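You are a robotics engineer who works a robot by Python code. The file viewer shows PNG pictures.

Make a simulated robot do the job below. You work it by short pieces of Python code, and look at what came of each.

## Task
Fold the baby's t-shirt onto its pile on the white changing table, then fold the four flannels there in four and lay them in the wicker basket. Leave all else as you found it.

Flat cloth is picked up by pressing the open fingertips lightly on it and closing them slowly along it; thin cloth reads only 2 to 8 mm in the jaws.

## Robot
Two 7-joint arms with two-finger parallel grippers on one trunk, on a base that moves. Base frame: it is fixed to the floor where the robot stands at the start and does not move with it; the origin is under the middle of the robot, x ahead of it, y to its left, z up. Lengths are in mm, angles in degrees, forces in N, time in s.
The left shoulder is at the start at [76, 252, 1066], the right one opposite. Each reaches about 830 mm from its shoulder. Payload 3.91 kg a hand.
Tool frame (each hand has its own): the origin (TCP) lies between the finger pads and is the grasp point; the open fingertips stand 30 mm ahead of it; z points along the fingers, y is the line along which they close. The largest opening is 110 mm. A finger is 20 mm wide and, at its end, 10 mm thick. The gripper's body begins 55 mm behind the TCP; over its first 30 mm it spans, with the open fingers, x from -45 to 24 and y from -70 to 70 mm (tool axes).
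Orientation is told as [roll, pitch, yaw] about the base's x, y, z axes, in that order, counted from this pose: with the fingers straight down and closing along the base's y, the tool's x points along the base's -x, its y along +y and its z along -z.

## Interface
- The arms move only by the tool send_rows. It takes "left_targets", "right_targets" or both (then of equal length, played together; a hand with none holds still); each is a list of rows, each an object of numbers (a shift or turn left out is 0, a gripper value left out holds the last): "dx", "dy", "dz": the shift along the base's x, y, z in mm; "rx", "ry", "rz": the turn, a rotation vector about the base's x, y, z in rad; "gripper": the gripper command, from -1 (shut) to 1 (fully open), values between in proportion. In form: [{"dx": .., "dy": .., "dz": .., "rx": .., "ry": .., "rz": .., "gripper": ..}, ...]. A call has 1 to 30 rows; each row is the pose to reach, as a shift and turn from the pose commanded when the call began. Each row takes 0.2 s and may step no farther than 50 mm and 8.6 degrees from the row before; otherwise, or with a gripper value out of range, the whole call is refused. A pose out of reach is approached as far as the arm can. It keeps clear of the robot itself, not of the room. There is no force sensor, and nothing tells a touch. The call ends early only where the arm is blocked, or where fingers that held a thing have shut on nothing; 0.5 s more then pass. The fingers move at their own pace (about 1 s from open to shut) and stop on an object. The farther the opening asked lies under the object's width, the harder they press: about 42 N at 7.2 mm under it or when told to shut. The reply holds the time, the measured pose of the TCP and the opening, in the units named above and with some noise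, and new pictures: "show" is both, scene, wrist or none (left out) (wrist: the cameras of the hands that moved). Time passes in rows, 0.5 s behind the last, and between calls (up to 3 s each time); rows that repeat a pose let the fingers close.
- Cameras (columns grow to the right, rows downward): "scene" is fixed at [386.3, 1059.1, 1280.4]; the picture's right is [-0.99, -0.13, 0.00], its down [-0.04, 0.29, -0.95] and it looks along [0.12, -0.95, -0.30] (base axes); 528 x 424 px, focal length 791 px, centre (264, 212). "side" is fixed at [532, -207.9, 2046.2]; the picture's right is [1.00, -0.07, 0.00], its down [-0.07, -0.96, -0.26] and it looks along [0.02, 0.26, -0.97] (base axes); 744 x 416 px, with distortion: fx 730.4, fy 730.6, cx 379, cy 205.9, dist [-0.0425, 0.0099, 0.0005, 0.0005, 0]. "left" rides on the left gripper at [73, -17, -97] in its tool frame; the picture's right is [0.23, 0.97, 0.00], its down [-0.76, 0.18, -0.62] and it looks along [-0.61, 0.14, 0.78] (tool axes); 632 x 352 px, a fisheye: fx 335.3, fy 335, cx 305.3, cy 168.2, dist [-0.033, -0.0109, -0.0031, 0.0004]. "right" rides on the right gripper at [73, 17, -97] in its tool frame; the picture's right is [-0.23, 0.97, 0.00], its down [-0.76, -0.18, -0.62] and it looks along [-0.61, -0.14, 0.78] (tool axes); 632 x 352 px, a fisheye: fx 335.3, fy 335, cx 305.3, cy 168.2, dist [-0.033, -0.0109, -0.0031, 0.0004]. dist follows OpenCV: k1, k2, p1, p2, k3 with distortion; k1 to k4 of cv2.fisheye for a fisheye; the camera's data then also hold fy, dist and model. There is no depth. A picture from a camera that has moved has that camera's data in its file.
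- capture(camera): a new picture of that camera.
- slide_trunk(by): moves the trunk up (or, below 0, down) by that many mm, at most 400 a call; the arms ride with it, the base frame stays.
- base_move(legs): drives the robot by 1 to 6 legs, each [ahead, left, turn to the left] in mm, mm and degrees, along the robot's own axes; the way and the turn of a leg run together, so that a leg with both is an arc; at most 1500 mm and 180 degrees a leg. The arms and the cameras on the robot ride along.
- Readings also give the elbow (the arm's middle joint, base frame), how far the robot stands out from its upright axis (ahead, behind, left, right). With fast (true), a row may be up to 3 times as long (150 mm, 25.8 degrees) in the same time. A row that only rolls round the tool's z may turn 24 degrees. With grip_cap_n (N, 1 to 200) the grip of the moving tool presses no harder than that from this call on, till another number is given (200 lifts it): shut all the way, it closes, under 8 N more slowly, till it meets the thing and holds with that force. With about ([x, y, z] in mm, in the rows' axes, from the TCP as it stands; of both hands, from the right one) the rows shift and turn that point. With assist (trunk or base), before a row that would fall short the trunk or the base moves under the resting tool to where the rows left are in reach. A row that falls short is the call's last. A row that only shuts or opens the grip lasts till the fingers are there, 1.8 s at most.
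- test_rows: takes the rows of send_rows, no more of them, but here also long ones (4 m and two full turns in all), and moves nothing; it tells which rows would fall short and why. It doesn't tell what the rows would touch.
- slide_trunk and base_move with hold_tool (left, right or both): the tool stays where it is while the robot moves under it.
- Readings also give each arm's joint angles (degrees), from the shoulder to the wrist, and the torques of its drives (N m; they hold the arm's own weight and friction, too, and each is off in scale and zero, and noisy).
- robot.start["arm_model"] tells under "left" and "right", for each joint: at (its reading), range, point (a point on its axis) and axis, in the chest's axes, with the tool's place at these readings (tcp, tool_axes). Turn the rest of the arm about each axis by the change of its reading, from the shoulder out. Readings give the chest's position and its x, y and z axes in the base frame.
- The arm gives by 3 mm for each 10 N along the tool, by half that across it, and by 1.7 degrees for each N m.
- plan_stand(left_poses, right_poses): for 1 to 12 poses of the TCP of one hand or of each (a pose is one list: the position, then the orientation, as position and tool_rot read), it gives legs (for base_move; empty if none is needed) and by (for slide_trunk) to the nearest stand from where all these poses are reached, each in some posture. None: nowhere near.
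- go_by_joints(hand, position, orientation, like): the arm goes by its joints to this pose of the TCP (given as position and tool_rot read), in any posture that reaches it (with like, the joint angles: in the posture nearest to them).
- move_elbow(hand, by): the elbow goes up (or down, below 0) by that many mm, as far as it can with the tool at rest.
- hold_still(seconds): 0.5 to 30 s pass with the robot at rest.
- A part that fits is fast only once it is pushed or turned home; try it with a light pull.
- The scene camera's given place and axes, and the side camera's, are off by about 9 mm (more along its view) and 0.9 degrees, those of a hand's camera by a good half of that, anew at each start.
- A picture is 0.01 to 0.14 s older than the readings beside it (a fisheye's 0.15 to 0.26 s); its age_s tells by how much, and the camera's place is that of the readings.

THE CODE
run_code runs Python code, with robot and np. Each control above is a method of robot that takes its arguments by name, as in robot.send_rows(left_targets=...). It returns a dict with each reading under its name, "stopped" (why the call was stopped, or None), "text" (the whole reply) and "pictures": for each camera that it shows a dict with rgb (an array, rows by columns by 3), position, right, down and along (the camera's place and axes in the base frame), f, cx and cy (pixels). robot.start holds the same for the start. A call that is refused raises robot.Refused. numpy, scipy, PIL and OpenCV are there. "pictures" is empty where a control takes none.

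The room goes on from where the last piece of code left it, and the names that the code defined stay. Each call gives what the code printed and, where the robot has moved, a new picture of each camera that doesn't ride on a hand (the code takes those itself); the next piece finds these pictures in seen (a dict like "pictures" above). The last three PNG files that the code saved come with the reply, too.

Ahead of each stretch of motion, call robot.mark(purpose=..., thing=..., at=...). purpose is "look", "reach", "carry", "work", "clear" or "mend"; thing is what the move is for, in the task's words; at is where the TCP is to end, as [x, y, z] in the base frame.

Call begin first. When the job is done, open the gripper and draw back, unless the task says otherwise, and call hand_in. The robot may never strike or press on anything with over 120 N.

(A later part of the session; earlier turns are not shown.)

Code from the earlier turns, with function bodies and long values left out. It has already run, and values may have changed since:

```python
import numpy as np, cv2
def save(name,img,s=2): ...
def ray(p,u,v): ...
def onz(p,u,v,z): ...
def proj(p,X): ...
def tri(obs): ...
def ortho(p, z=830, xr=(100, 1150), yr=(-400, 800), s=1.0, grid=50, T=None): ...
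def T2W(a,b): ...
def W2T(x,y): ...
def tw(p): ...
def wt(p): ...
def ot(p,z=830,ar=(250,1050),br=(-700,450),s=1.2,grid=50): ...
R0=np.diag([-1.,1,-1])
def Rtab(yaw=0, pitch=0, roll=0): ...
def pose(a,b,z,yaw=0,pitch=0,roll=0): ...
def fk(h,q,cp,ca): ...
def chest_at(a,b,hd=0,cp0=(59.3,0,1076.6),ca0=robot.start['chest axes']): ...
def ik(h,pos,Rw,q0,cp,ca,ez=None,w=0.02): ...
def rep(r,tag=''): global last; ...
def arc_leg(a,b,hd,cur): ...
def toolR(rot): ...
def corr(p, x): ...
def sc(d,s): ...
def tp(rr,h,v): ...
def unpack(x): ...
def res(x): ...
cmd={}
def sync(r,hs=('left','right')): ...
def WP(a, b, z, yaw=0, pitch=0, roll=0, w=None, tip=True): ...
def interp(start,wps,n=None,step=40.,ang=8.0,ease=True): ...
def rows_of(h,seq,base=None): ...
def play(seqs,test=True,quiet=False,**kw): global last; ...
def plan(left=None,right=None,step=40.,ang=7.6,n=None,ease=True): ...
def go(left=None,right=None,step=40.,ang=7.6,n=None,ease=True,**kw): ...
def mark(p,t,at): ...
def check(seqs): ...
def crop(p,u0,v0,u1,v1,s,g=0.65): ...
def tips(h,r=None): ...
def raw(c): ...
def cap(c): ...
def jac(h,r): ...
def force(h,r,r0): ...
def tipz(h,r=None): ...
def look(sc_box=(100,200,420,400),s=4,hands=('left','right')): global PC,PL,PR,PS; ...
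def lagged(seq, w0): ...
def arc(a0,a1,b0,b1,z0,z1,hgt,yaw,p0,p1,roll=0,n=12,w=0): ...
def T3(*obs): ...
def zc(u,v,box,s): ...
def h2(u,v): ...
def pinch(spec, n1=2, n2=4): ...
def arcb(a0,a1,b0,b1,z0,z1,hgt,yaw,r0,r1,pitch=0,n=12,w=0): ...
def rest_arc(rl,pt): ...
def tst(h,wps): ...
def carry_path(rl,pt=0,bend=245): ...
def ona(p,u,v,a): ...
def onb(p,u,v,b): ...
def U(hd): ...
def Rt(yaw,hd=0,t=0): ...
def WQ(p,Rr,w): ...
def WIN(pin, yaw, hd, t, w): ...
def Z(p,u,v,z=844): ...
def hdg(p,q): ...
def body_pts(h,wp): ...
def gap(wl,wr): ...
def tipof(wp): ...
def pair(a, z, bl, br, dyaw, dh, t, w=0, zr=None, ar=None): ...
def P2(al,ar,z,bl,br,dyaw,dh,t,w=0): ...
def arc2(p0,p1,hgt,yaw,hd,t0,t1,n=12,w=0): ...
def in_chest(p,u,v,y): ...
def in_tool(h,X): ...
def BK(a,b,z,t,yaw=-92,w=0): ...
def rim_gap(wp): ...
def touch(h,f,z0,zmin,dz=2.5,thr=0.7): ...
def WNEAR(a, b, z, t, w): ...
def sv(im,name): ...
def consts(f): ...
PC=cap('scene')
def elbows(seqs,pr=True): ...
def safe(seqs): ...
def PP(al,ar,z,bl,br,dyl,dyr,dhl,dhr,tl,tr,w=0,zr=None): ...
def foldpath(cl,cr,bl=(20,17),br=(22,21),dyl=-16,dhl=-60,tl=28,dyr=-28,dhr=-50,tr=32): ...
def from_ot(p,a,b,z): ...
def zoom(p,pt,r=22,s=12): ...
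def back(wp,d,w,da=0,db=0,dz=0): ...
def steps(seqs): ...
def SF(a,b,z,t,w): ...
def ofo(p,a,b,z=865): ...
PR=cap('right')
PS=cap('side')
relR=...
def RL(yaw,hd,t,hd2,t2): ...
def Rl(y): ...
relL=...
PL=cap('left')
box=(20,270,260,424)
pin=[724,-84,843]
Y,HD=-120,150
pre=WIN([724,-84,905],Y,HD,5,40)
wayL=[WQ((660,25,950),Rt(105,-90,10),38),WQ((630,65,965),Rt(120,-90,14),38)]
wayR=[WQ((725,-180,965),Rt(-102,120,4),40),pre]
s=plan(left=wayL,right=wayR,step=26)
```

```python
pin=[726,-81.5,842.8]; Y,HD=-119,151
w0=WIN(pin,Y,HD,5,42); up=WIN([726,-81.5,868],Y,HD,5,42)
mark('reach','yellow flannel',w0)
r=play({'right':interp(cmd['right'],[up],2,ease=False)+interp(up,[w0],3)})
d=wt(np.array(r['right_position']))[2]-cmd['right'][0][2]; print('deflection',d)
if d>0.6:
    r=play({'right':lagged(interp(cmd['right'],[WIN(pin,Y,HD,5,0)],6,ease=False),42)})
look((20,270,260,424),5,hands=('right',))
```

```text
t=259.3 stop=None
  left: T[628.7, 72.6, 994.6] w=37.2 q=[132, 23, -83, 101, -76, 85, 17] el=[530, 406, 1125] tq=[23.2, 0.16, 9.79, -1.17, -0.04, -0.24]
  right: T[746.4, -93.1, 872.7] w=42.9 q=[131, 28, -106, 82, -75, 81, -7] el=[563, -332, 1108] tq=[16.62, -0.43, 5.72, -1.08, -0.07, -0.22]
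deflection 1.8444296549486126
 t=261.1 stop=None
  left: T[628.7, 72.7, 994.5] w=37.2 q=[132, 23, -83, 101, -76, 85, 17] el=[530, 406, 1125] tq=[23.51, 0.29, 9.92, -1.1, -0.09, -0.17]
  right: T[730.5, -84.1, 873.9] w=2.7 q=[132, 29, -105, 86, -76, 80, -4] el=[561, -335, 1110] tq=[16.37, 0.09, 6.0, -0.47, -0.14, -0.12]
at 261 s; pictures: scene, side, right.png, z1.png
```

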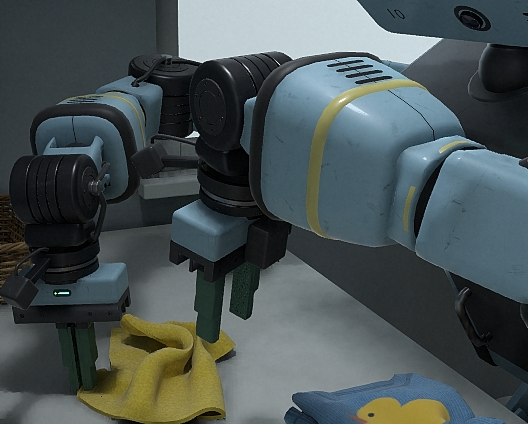

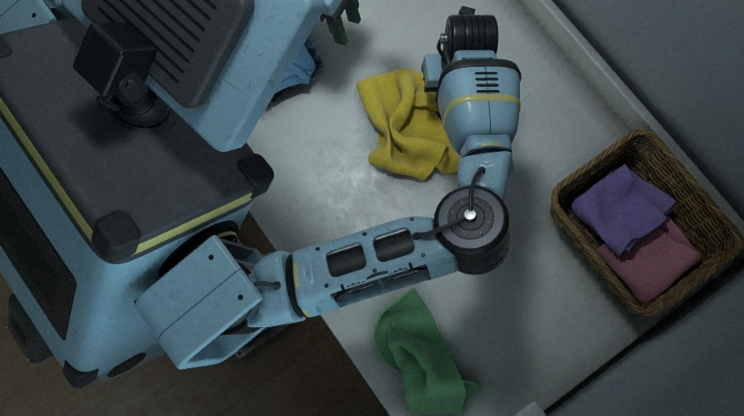

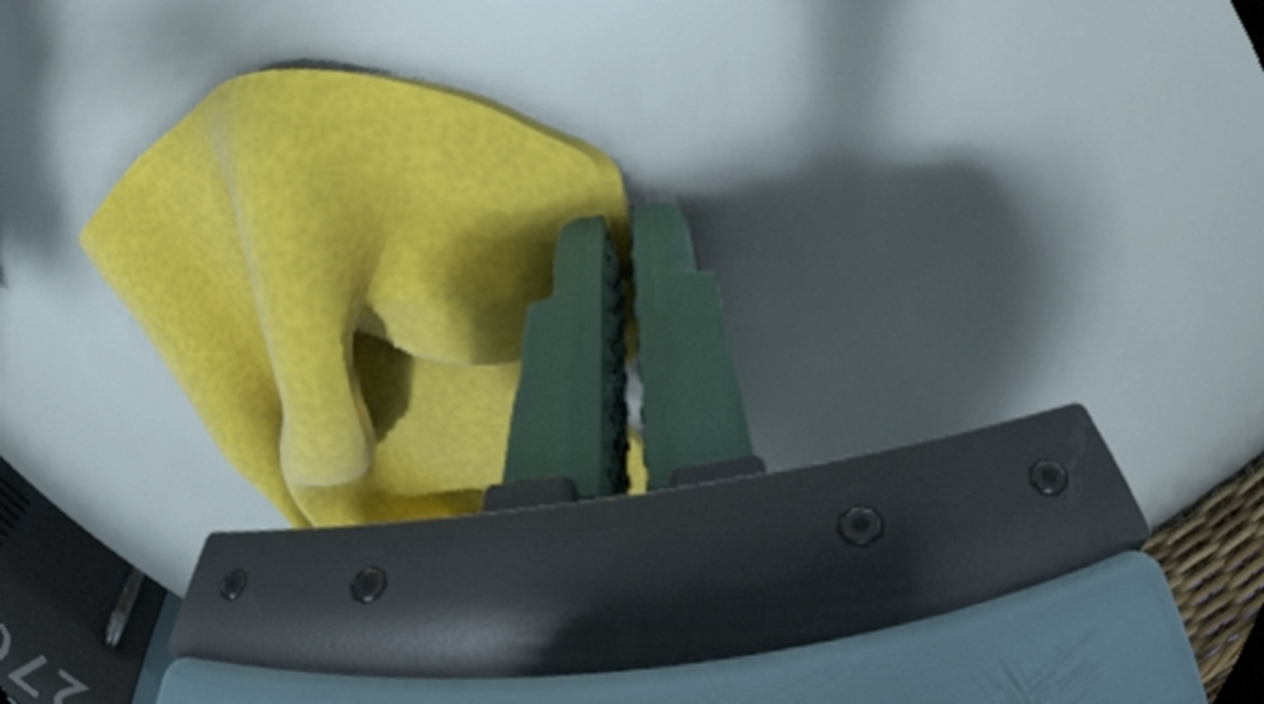

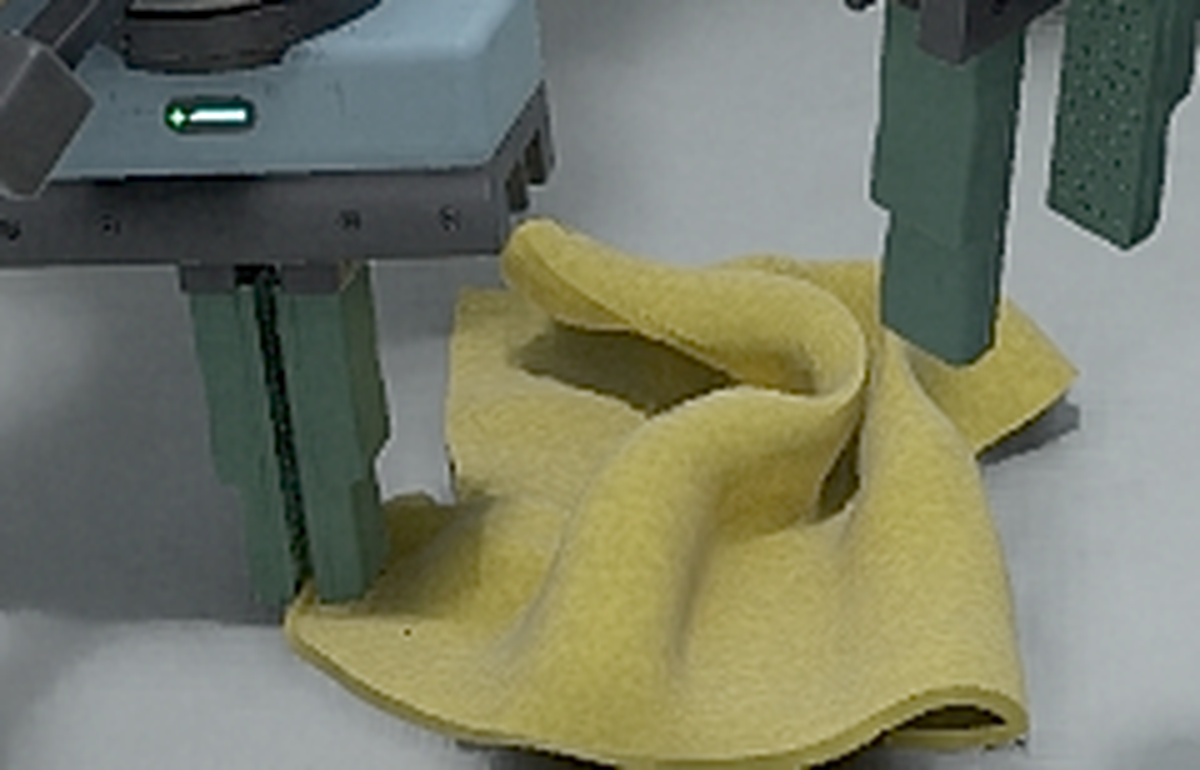

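```python
wayR=[WQ((728,-88,872),Rt(-119,151,5),0),WQ((724,-125,918),Rt(-116,135,9),0),WQ((712,-195,938),Rt(-112,120,15),0),WQ((702,-250,938),Rt(-108,112,20),0)]
s=plan(right=wayR,step=20); steps(s); safe(s)
mark('work','yellow flannel',wayR[-1])
r=play(s)
look((20,240,260,424),5)
sv(ot(PS,850,(480,780),(-300,60),3,20),'z2.png')
```

```text
right 12 max step 21.7 ang 2.2
 t=264.1 stop=None
  left: T[629.1, 72.8, 994.3] w=37.2 q=[133, 23, -84, 101, -75, 84, 16] el=[529, 406, 1129] tq=[23.79, -0.13, 10.17, -1.02, -0.02, -0.09]
  right: T[706.2, -258.9, 966.1] w=2.7 q=[136, 57, -97, 90, -63, 91, -36] el=[464, -471, 1113] tq=[15.28, -2.95, 7.37, -1.2, 0.37, -0.1]
at 264 s; pictures: scene, side, right.png, z1.png, z2.png
```

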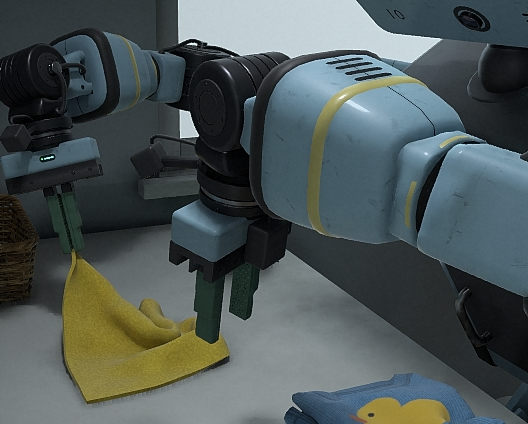

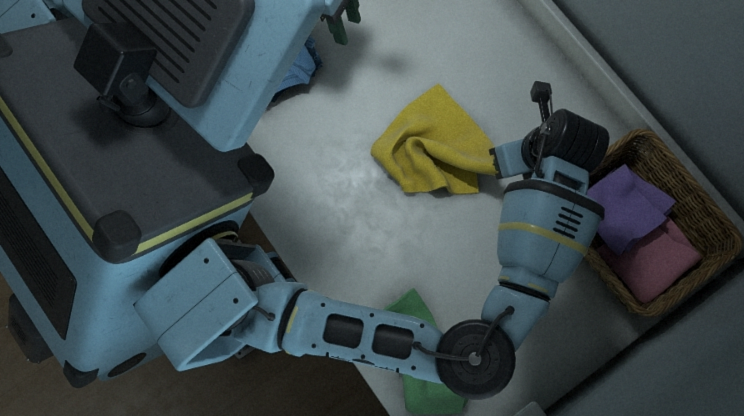

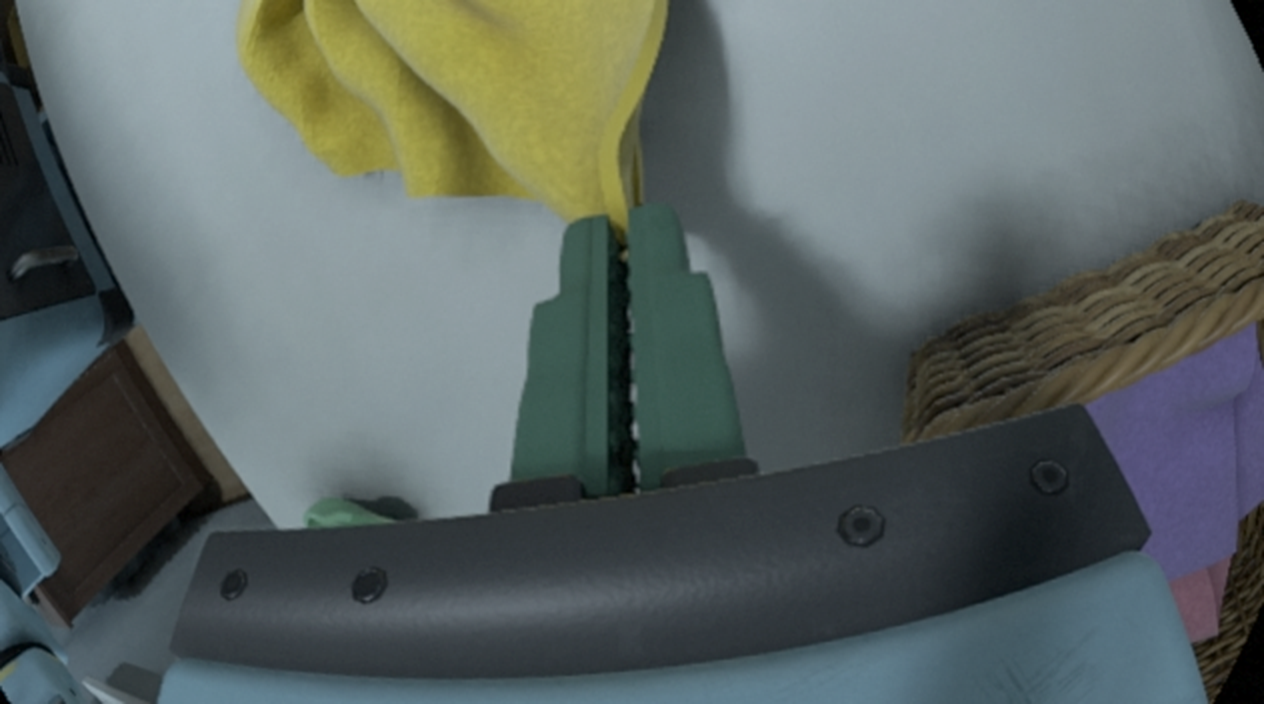

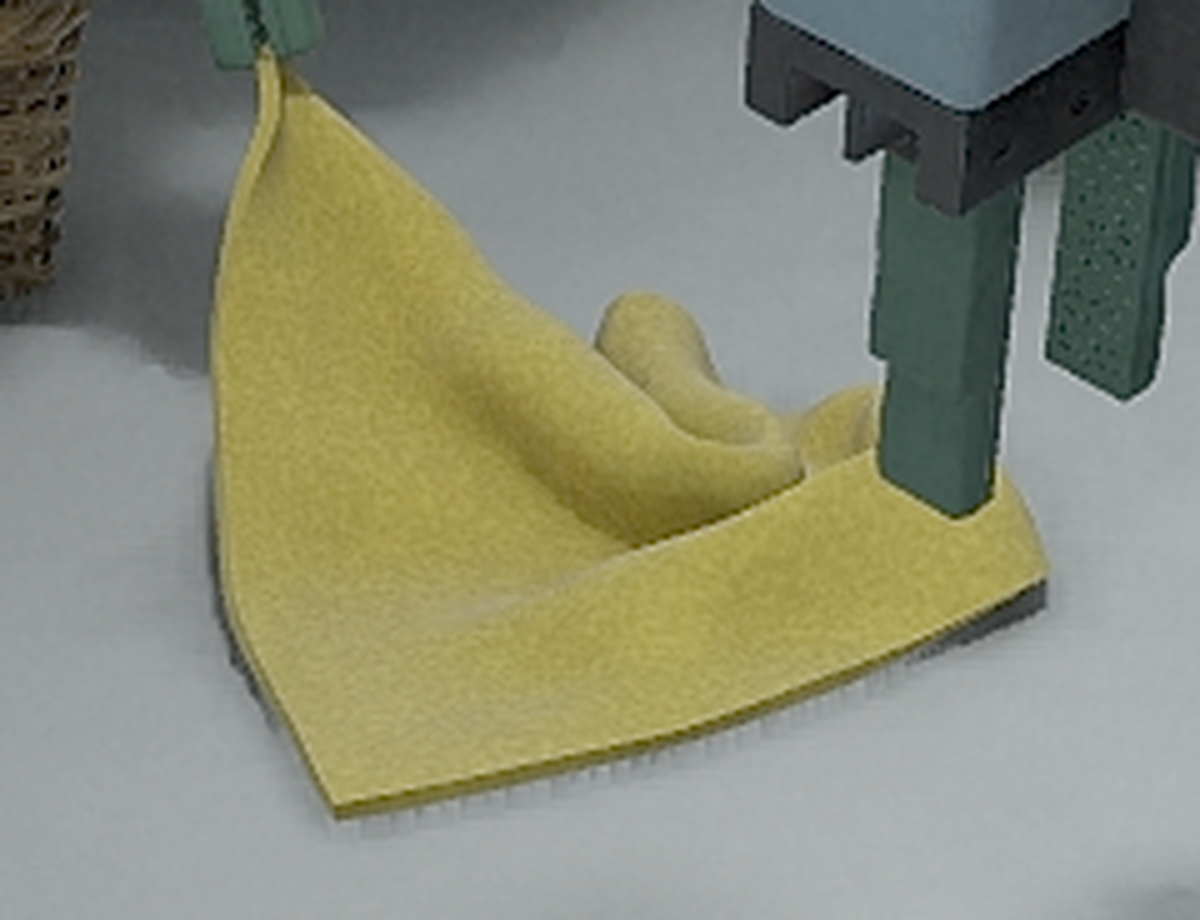

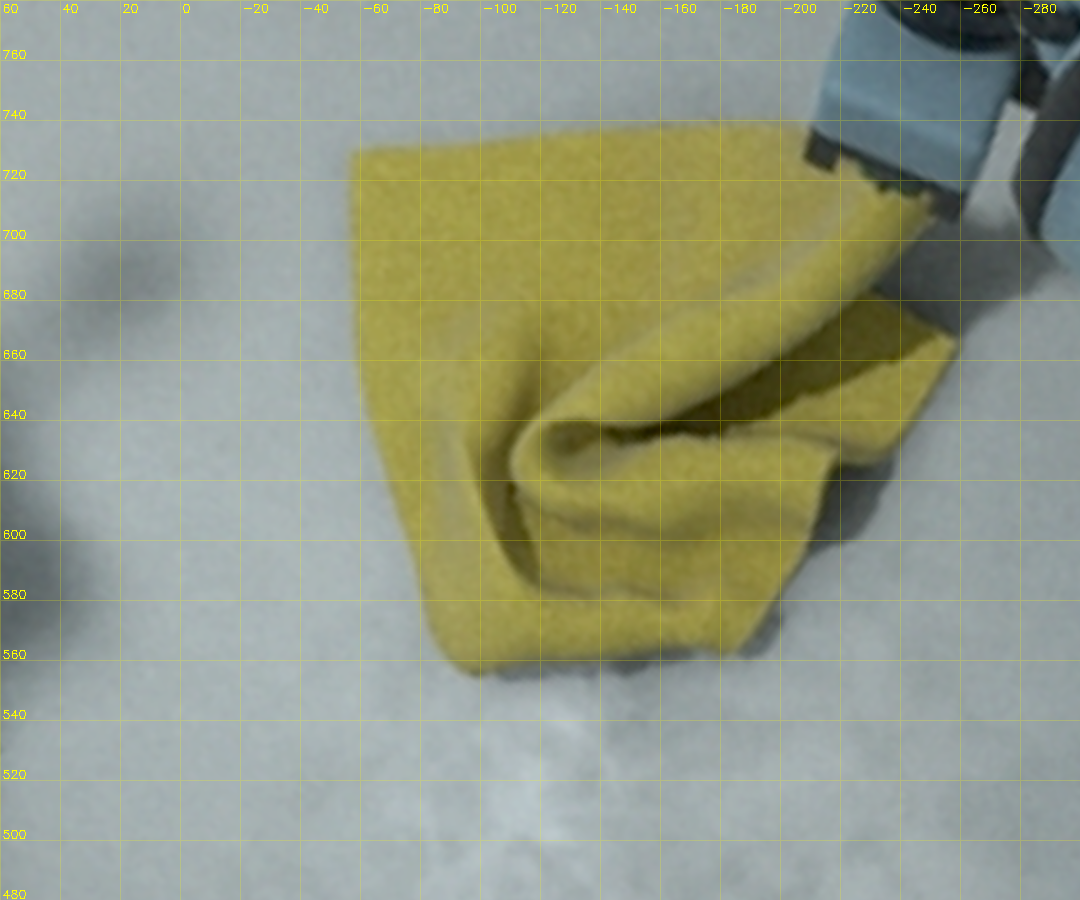

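```python
box=(20,240,260,424)
c0=T3((PC,*zc(337,808,box,5)),(PS,439,84.5))
def axes_t(Rr):
    M=Rr.as_matrix()@R0 if isinstance(R0,np.ndarray) else (Rr*R0).as_matrix()
    return np.array([wt(M[:,i])-wt(np.zeros(3)) for i in range(3)])
print(np.round(axes_t(Rt(136,-134,5)),2))
def WIN2(pin,yaw,hd,t,w,hd2=0,t2=0,weff=5):
    Rr=RL(yaw,hd,t,hd2,t2); y=axes_t(Rr)[1]
    if y[:2]@U(hd)[:2]<0: y=-y
    p=np.array(pin,float)-y*max(w,weff)/2+np.array([0,0,10*np.sin(np.radians(t2))*0.7])
    return WQ(p,Rr,w)
print(tipof(WIN2([709,-77,843],136,-134,5,40)),tipof(WIN([709,-77,843],136,-134,5,40)))
for t2 in (0,3,6,9):
    way=[WIN2([709,-77,900],136,-134,5,40,-44,t2),WIN2([709,-77,843],136,-134,5,40,-44,t2),WIN2([709,-77,843],136,-134,5,0,-44,t2)]
    print(t2,gap(way[-1],cmd['right']),end=' '); tst('left',way)
```

```text
[731.8 -57.2 841.4] [0.0, 0.0]
[[ 0.72 -0.69 -0.  ]
 [-0.69 -0.72  0.09]
 [-0.06 -0.06 -1.  ]]
[722.84029971 -62.6679501  841.25688515] [722.84029971 -62.6679501  841.25688515]
0 83.16216625743658 left every row is in reach
3 92.69342357708956 left every row is in reach
6 102.45236190759326 left every row is in reach
9 112.37786750558126 left every row is in reach
at 264 s; pictures: scene, side
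```

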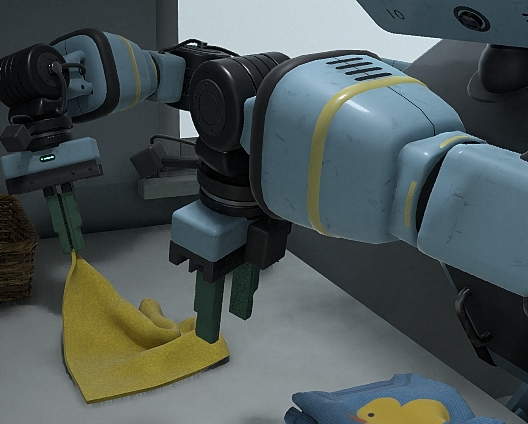

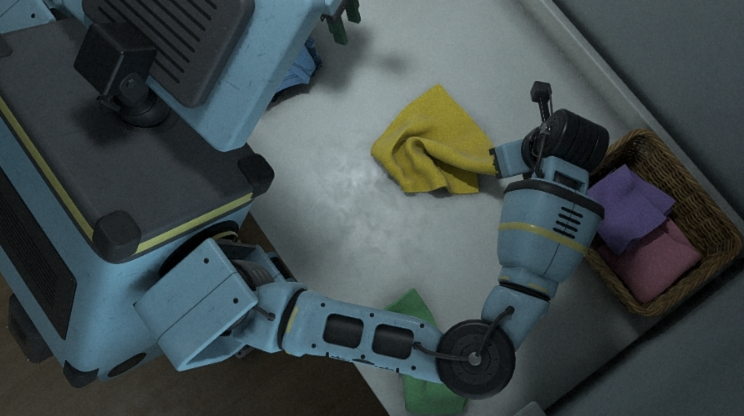

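```python
pre=WIN2([708,-74,885],136,-134,5,40,-44,2)
s=plan(left=[WQ((690,-10,940),RL(130,-134,5,-60,8),40),pre],step=26); steps(s); safe(s)
mark('reach','yellow flannel',pre)
r=play(s)
PL=cap('left'); sv(crop(PL,0,0,632,352,2),'left.png')
sv(ot(PL,844.6,(660,780),(-130,-10),7,20),'z2.png')
```

```text
left 8 max step 24.4 ang 2.6
 t=266.3 stop=None
  left: T[722.0, -56.7, 913.2] w=40.3 q=[128, -11, -92, 52, -80, 87, 16] el=[549, 210, 1096] tq=[26.51, 1.06, 7.4, -0.43, -0.11, -0.09]
  right: T[706.2, -258.6, 966.3] w=2.7 q=[136, 57, -97, 90, -63, 90, -36] el=[464, -471, 1114] tq=[15.1, -1.81, 7.19, -0.53, 0.27, -0.05]
at 266 s; pictures: scene, side, left.png, z2.png
```

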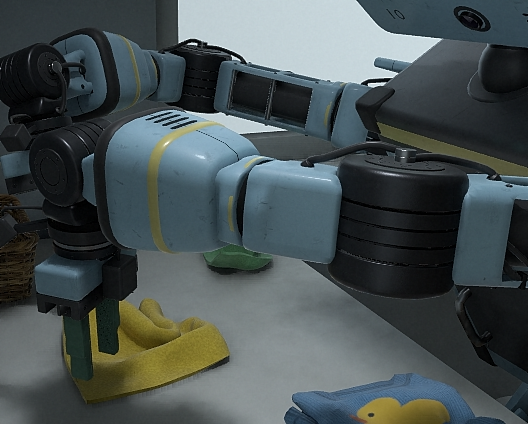

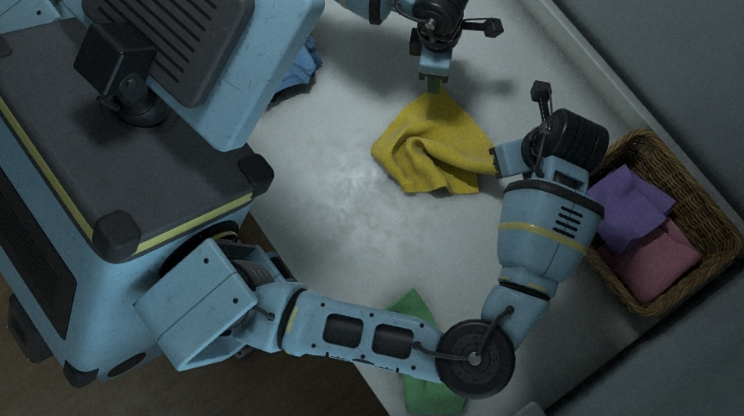

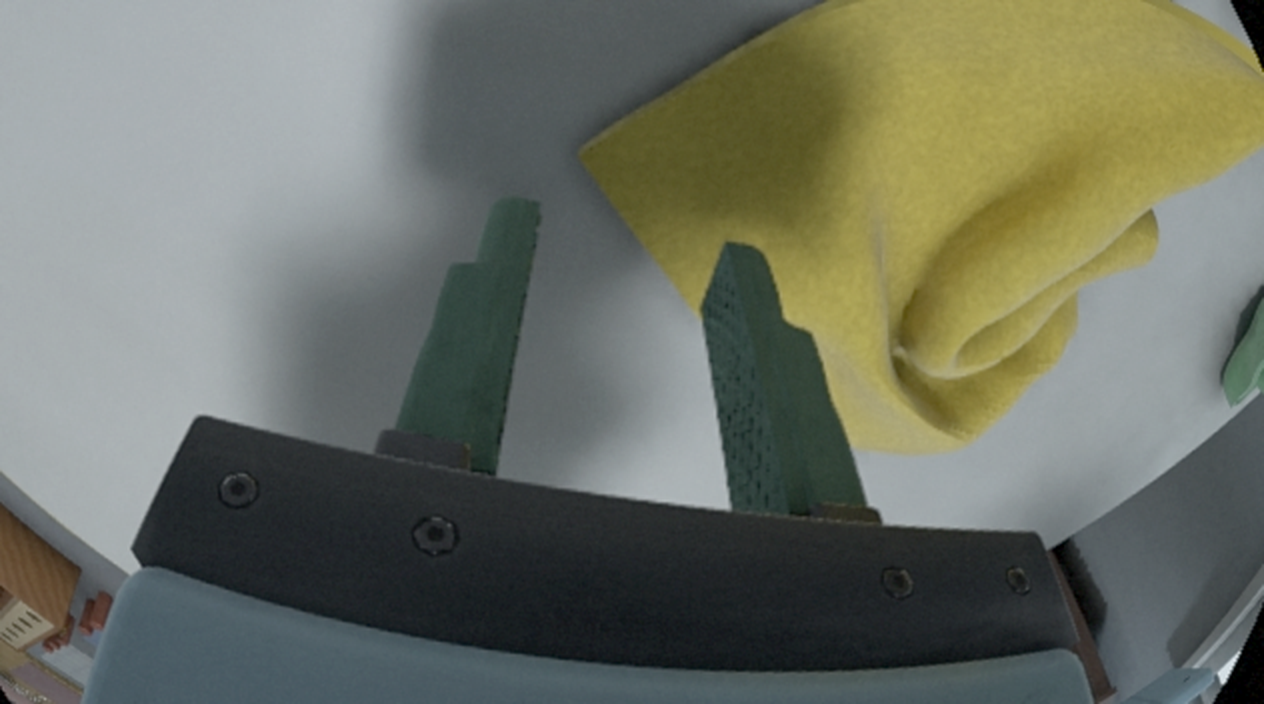

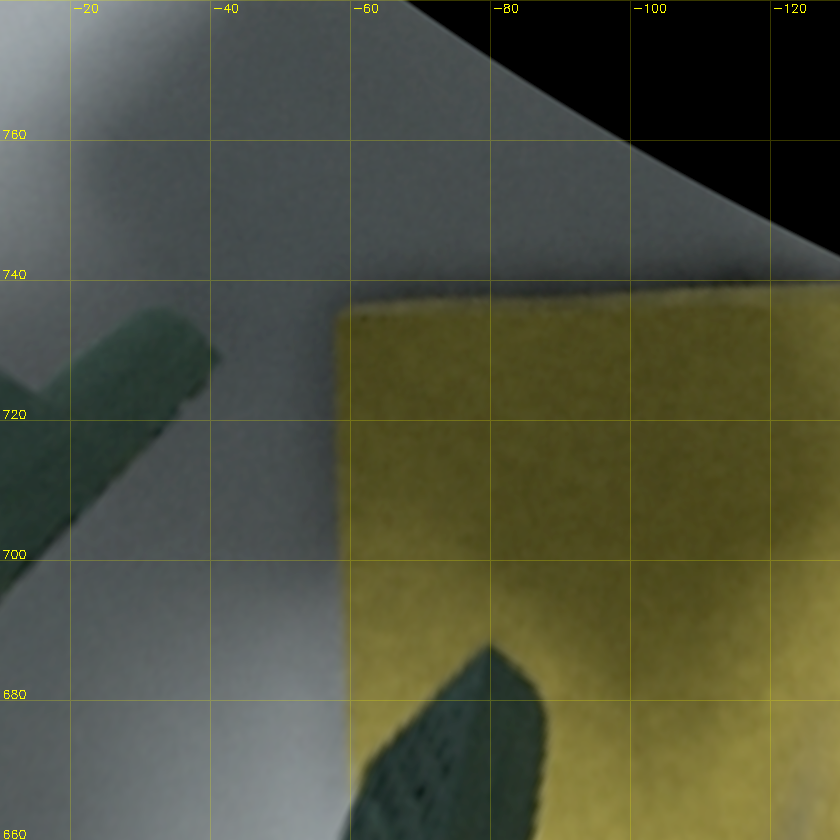

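```python
pin=[714,-79.5,842.6]
f_=lambda z,w: WIN2([pin[0],pin[1],z],136,-134,5,w,-44,2)
w0=f_(pin[2],40)
mark('reach','yellow flannel',w0)
r=play({'left':interp(cmd['left'],[f_(862,40)],1,ease=False)+interp(f_(862,40),[w0],3)})
d=wt(np.array(r['left_position']))[2]-cmd['left'][0][2]; print('deflection',d)
if d>0.6:
    r=play({'left':lagged(interp(cmd['left'],[f_(pin[2],0)],6,ease=False),40)})
look((20,240,260,424),5,hands=('left',))
```

```text
t=267.5 stop=None
  left: T[728.1, -62.4, 872.4] w=40.3 q=[124, -13, -94, 48, -82, 84, 14] el=[547, 198, 1073] tq=[24.12, -0.16, 5.98, -0.67, -0.18, 0.0]
  right: T[705.9, -258.9, 966.4] w=2.7 q=[136, 57, -97, 90, -63, 90, -36] el=[464, -471, 1114] tq=[14.84, -2.41, 7.42, -0.59, 0.35, -0.11]
deflection 1.4301212236248375
 t=269.5 stop=None
  left: T[715.7, -75.3, 873.3] w=3.0 q=[124, -14, -94, 50, -82, 84, 16] el=[546, 194, 1074] tq=[24.41, 0.95, 6.91, -0.68, -0.13, 0.0]
  right: T[706.1, -258.9, 966.3] w=2.7 q=[136, 57, -97, 90, -63, 90, -36] el=[464, -471, 1114] tq=[15.23, -2.42, 7.16, -0.65, 0.31, -0.08]
at 270 s; pictures: scene, side, left.png, z1.png
```

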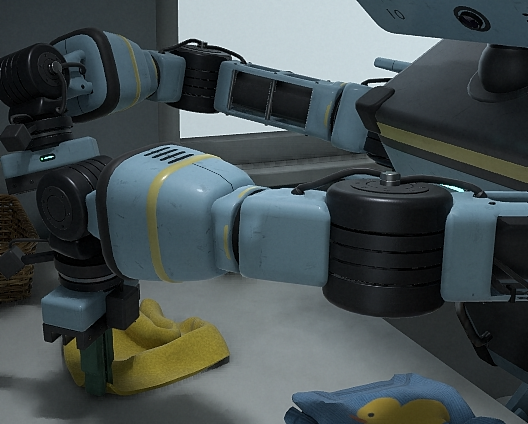

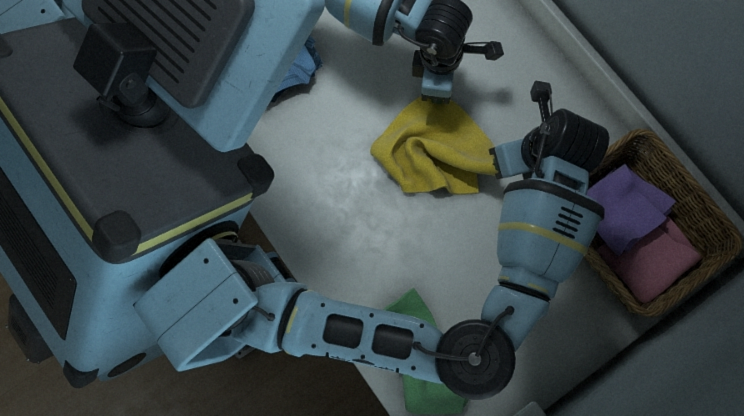

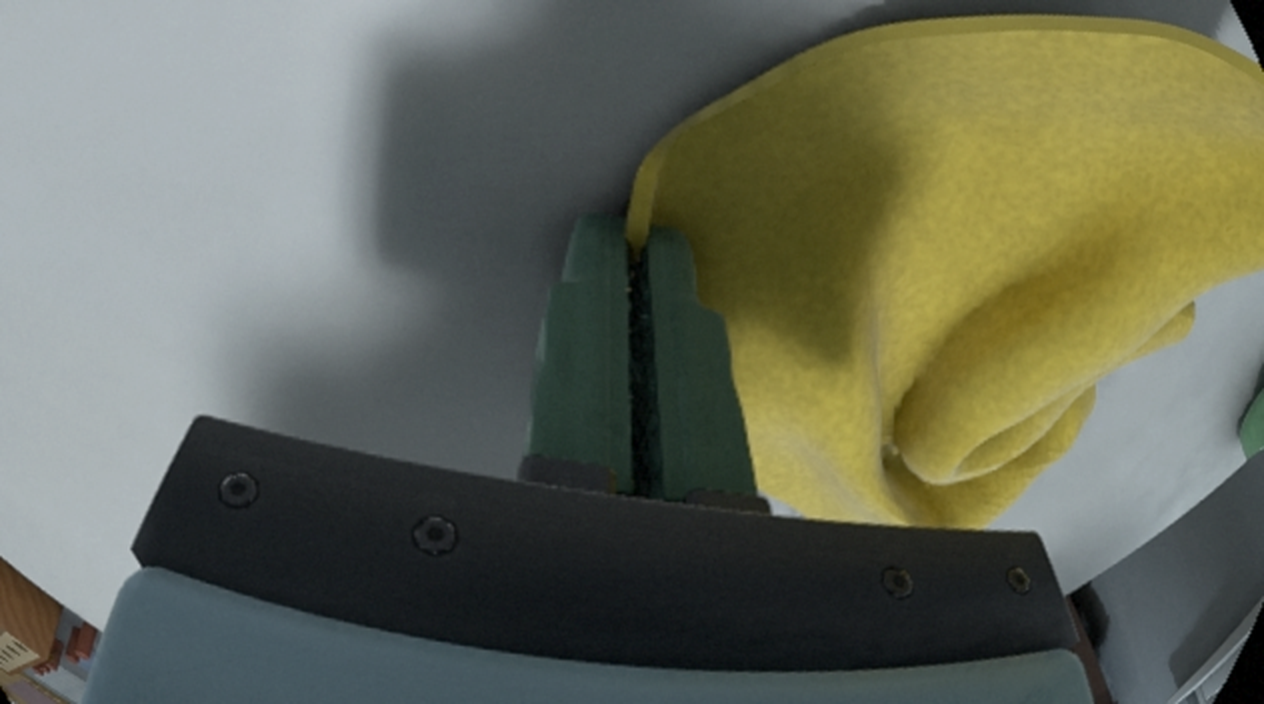

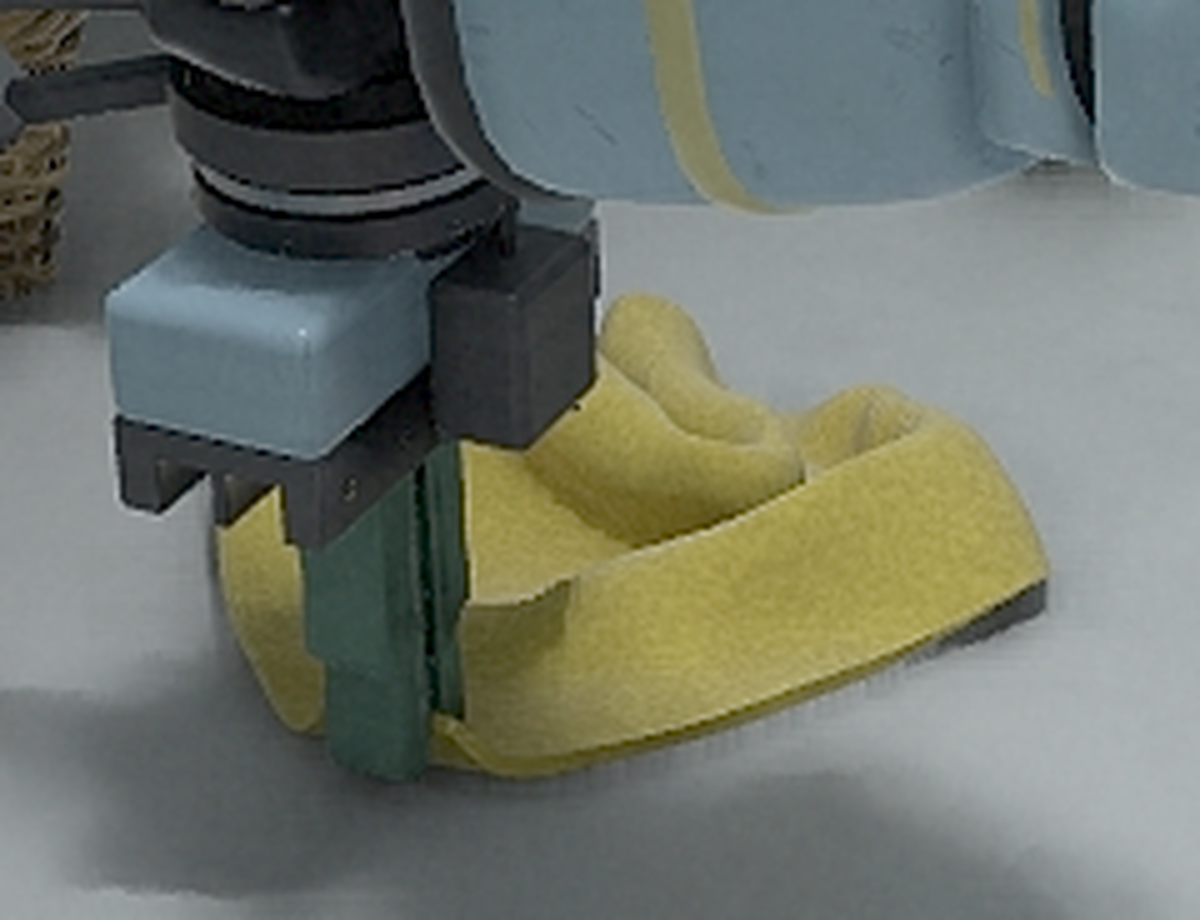

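```python
wayL=[WQ((708,-62,895),Rt(128,-120,9),0),WQ((660,-26,1010),Rt(108,-112,17),0),WQ((580,-8,1114),Rt(90,-106,24),0)]
wayR=[WQ((698,-250,962),Rt(-105,110,21),0),WQ((655,-234,1036),Rt(-98,106,23),0),WQ((580,-227,1114),Rt(-90,102,26),0)]
s=plan(left=wayL,right=wayR,step=24); steps(s); safe(s)
print([int(np.linalg.norm(tipof(a_)-tipof(b_))) for a_,b_ in zip(s['left'],s['right'])], min(gap(a_,b_) for a_,b_ in zip(s['left'],s['right'])))
assert max(np.linalg.norm(tipof(a_)-tipof(b_)) for a_,b_ in zip(s['left'],s['right']))<222
mark('work','yellow flannel',wayL[-1])
r=play(s)
look((100,60,400,424),2.8)
```

```text
left 14 max step 25.5 ang 4.2
right 14 max step 17.8 ang 1.8
[199, 202, 204, 205, 205, 206, 208, 210, 212, 213, 215, 216, 217, 218] 94.67810454137893
 t=272.8 stop=None
  left: T[583.3, 3.1, 1141.7] w=2.7 q=[139, 12, -68, 89, -62, 93, -6] el=[535, 344, 1175] tq=[22.51, 2.36, 9.22, -1.86, 0.17, 0.13]
  right: T[582.9, -239.7, 1141.1] w=2.7 q=[152, 66, -83, 104, -46, 102, -34] el=[407, -501, 1151] tq=[10.8, -4.14, 5.87, -1.99, 0.11, 0.1]
at 273 s; pictures: scene, side, left.png, right.png, z1.png
```

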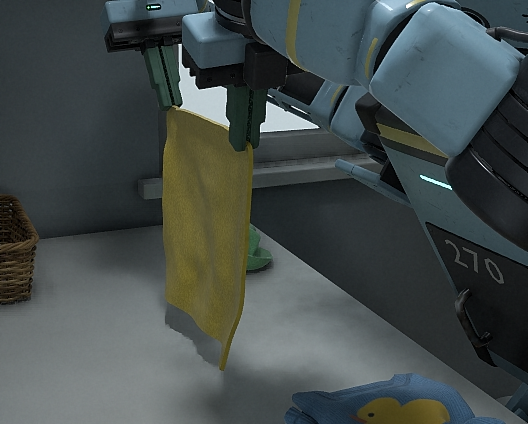

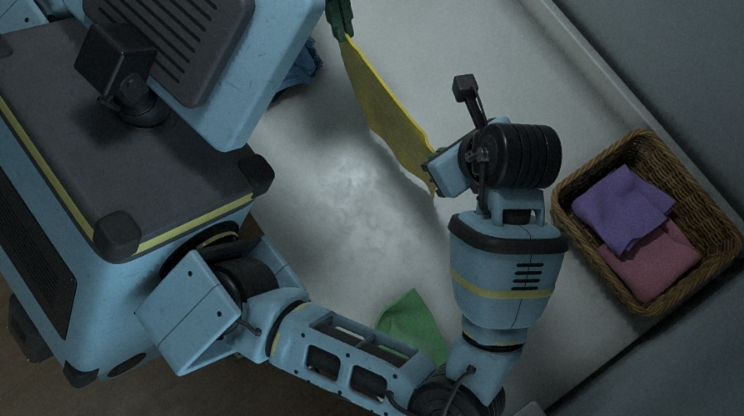

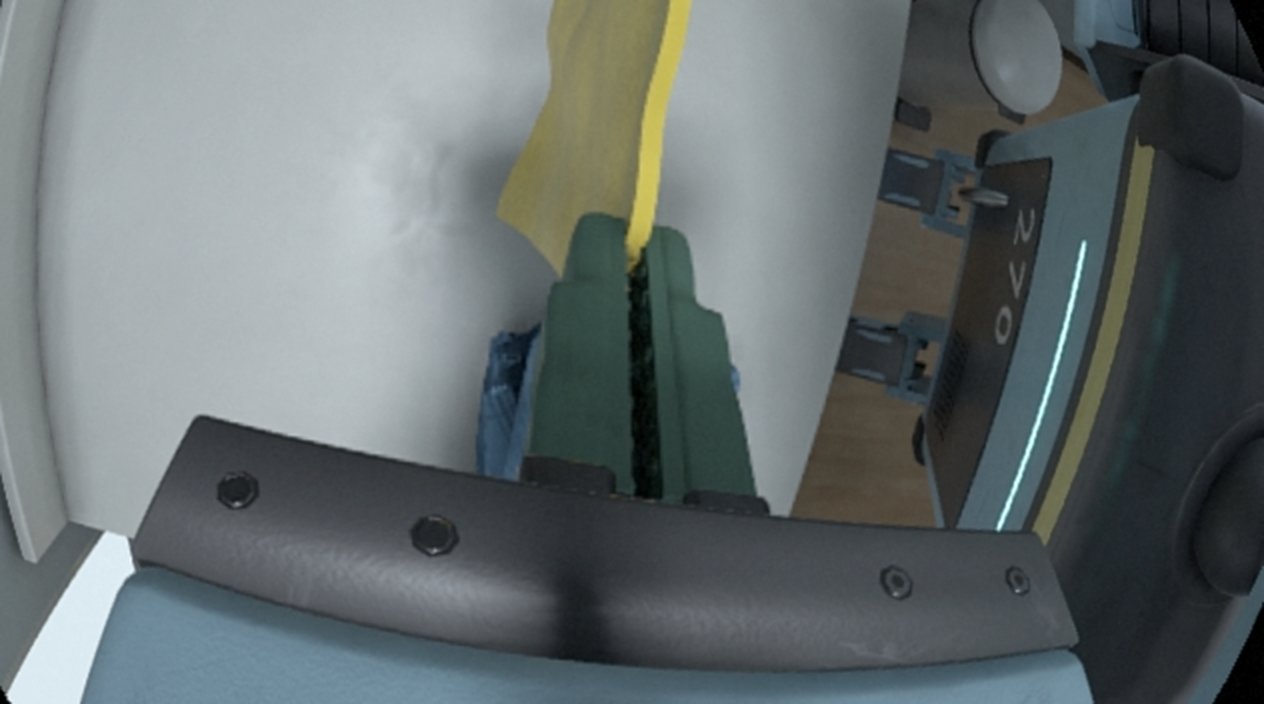

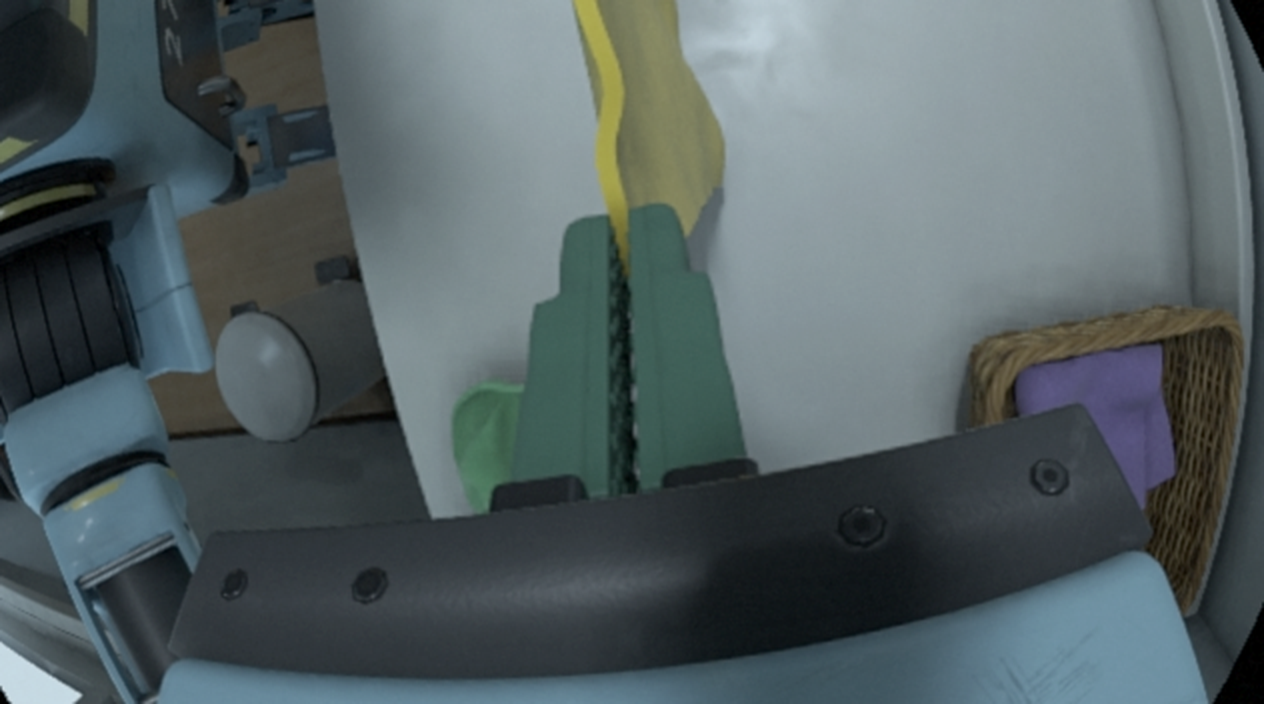

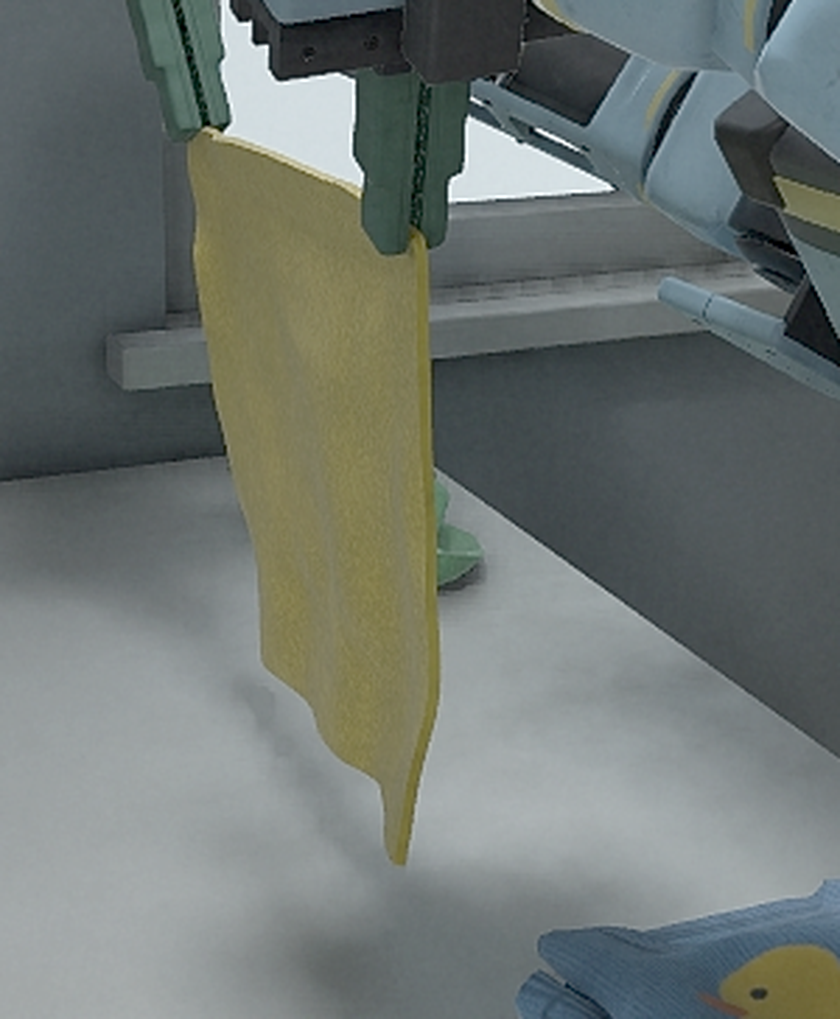

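```python
look((100,60,400,424),2.8)
```

```text
at 276 s; pictures: left.png, right.png, z1.png
```

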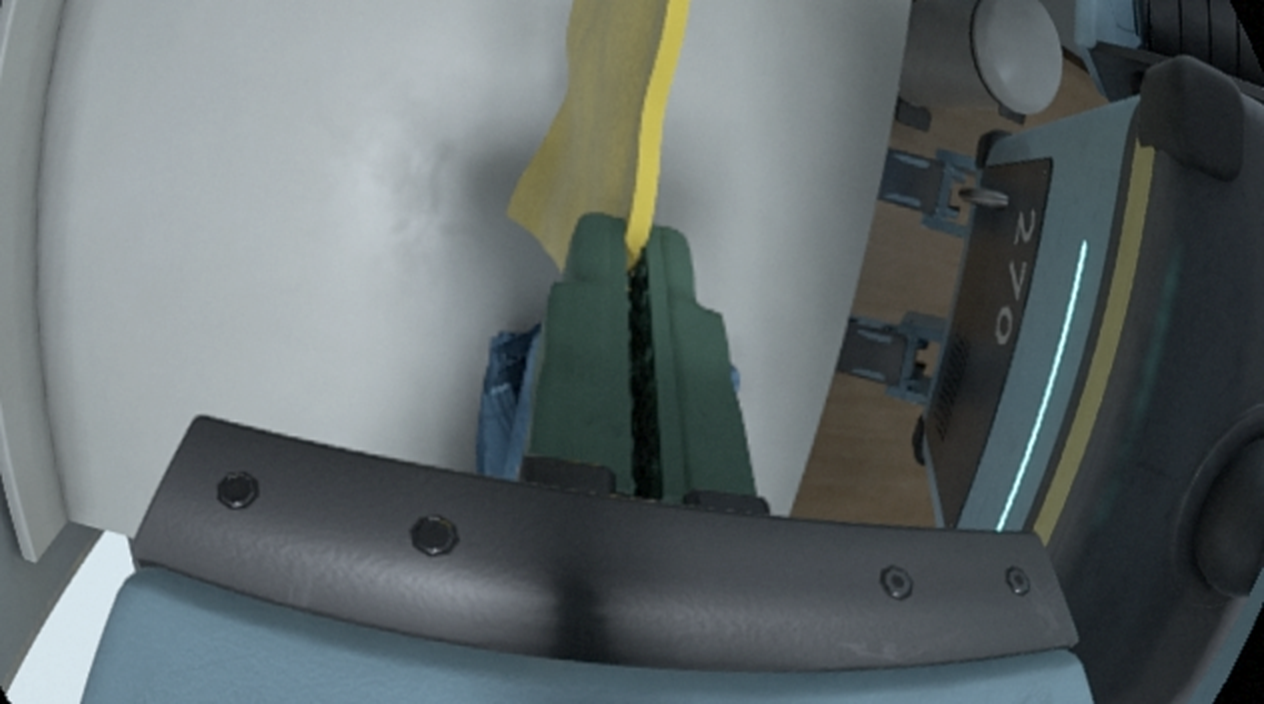

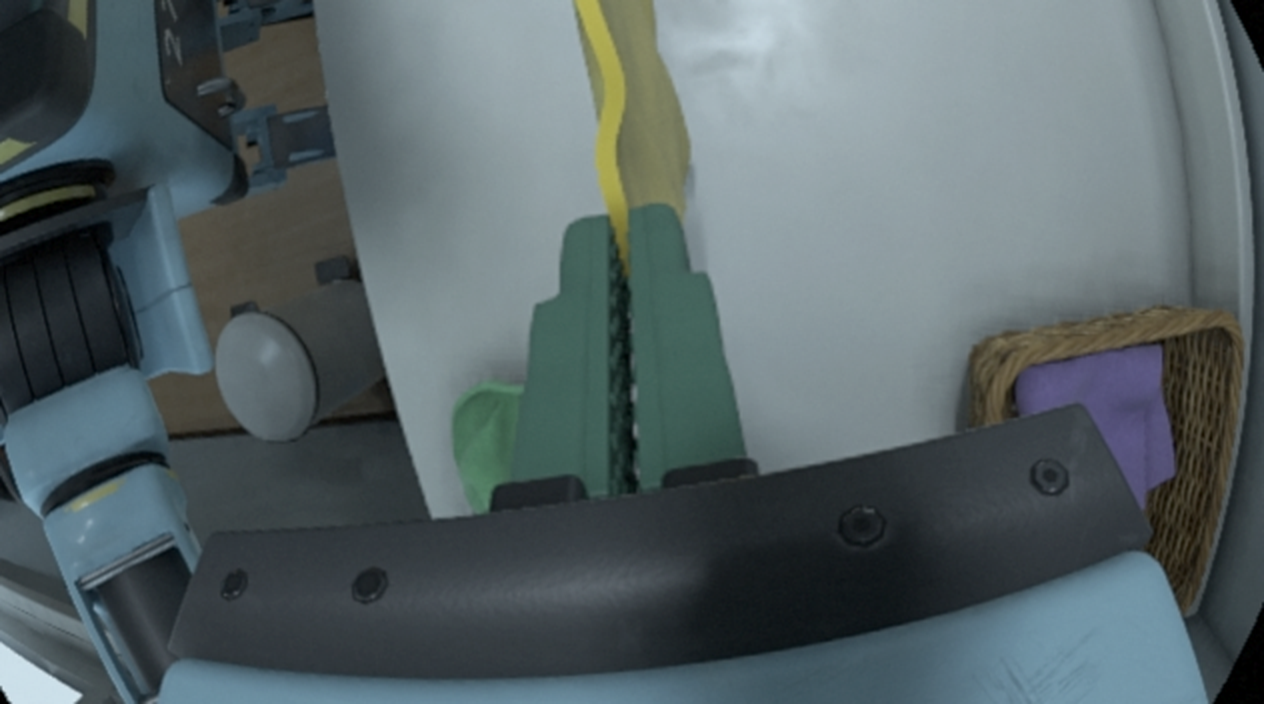

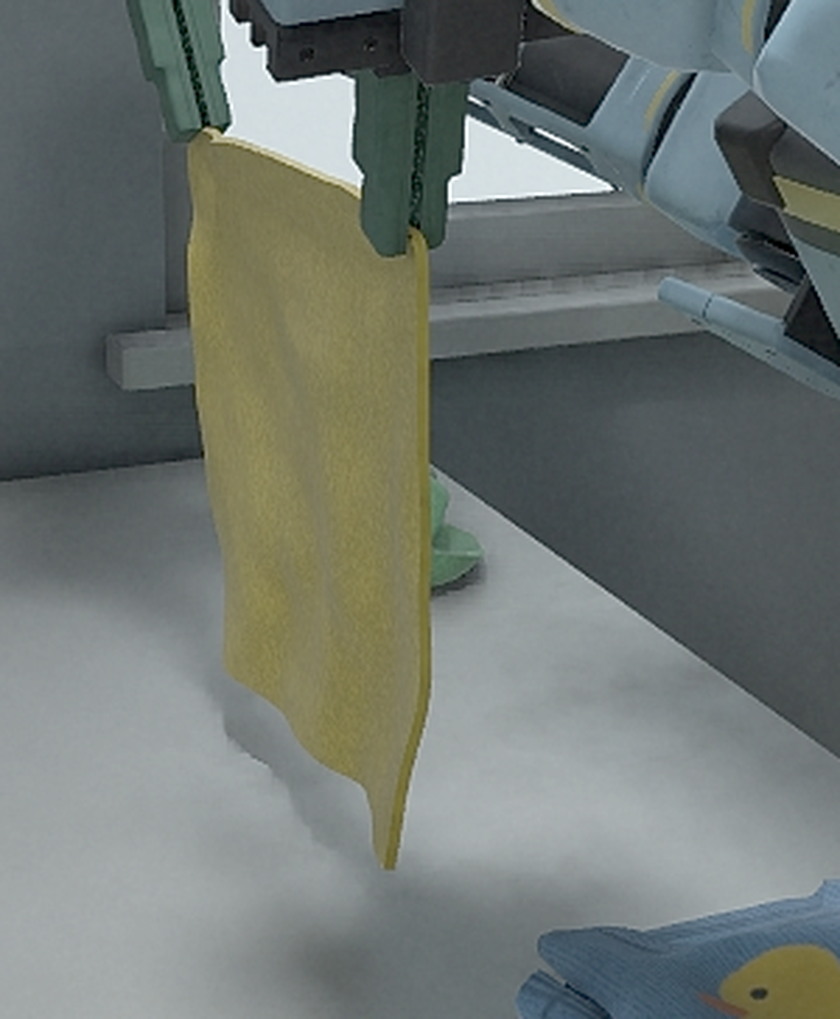

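```python
ws=[PP(592,592,1078,-8,-228,2,2,15,12,24,26),PP(640,640,1054,-8,-229,8,8,15,14,23,26),PP(705,705,995,-8,-229,15,16,16,18,22,25),PP(772,772,920,-8,-230,20,22,16,20,21,24)]
s=plan(left=[w_[0] for w_ in ws],right=[w_[1] for w_ in ws],step=24); steps(s); safe(s)
mark('work','yellow flannel',ws[-1][0])
r=play(s)
look((0,200,400,424),3)
sv(ot(PS,845,(480,830),(-300,60),2.8,50),'z2.png')
```

```text
left 12 max step 26.5 ang 2.8
right 12 max step 26.6 ang 2.8
 t=279.3 stop=None
  left: T[773.2, 1.3, 948.1] w=2.7 q=[124, -2, -81, 47, -76, 87, -24] el=[557, 264, 1085] tq=[29.7, 3.06, 6.4, 0.52, -0.49, 0.17]
  right: T[776.2, -240.3, 947.3] w=2.7 q=[132, 45, -98, 68, -59, 89, -43] el=[514, -421, 1107] tq=[17.59, 0.31, 5.79, -1.32, -0.28, 0.37]
at 279 s; pictures: scene, side, right.png, z1.png, z2.png
```

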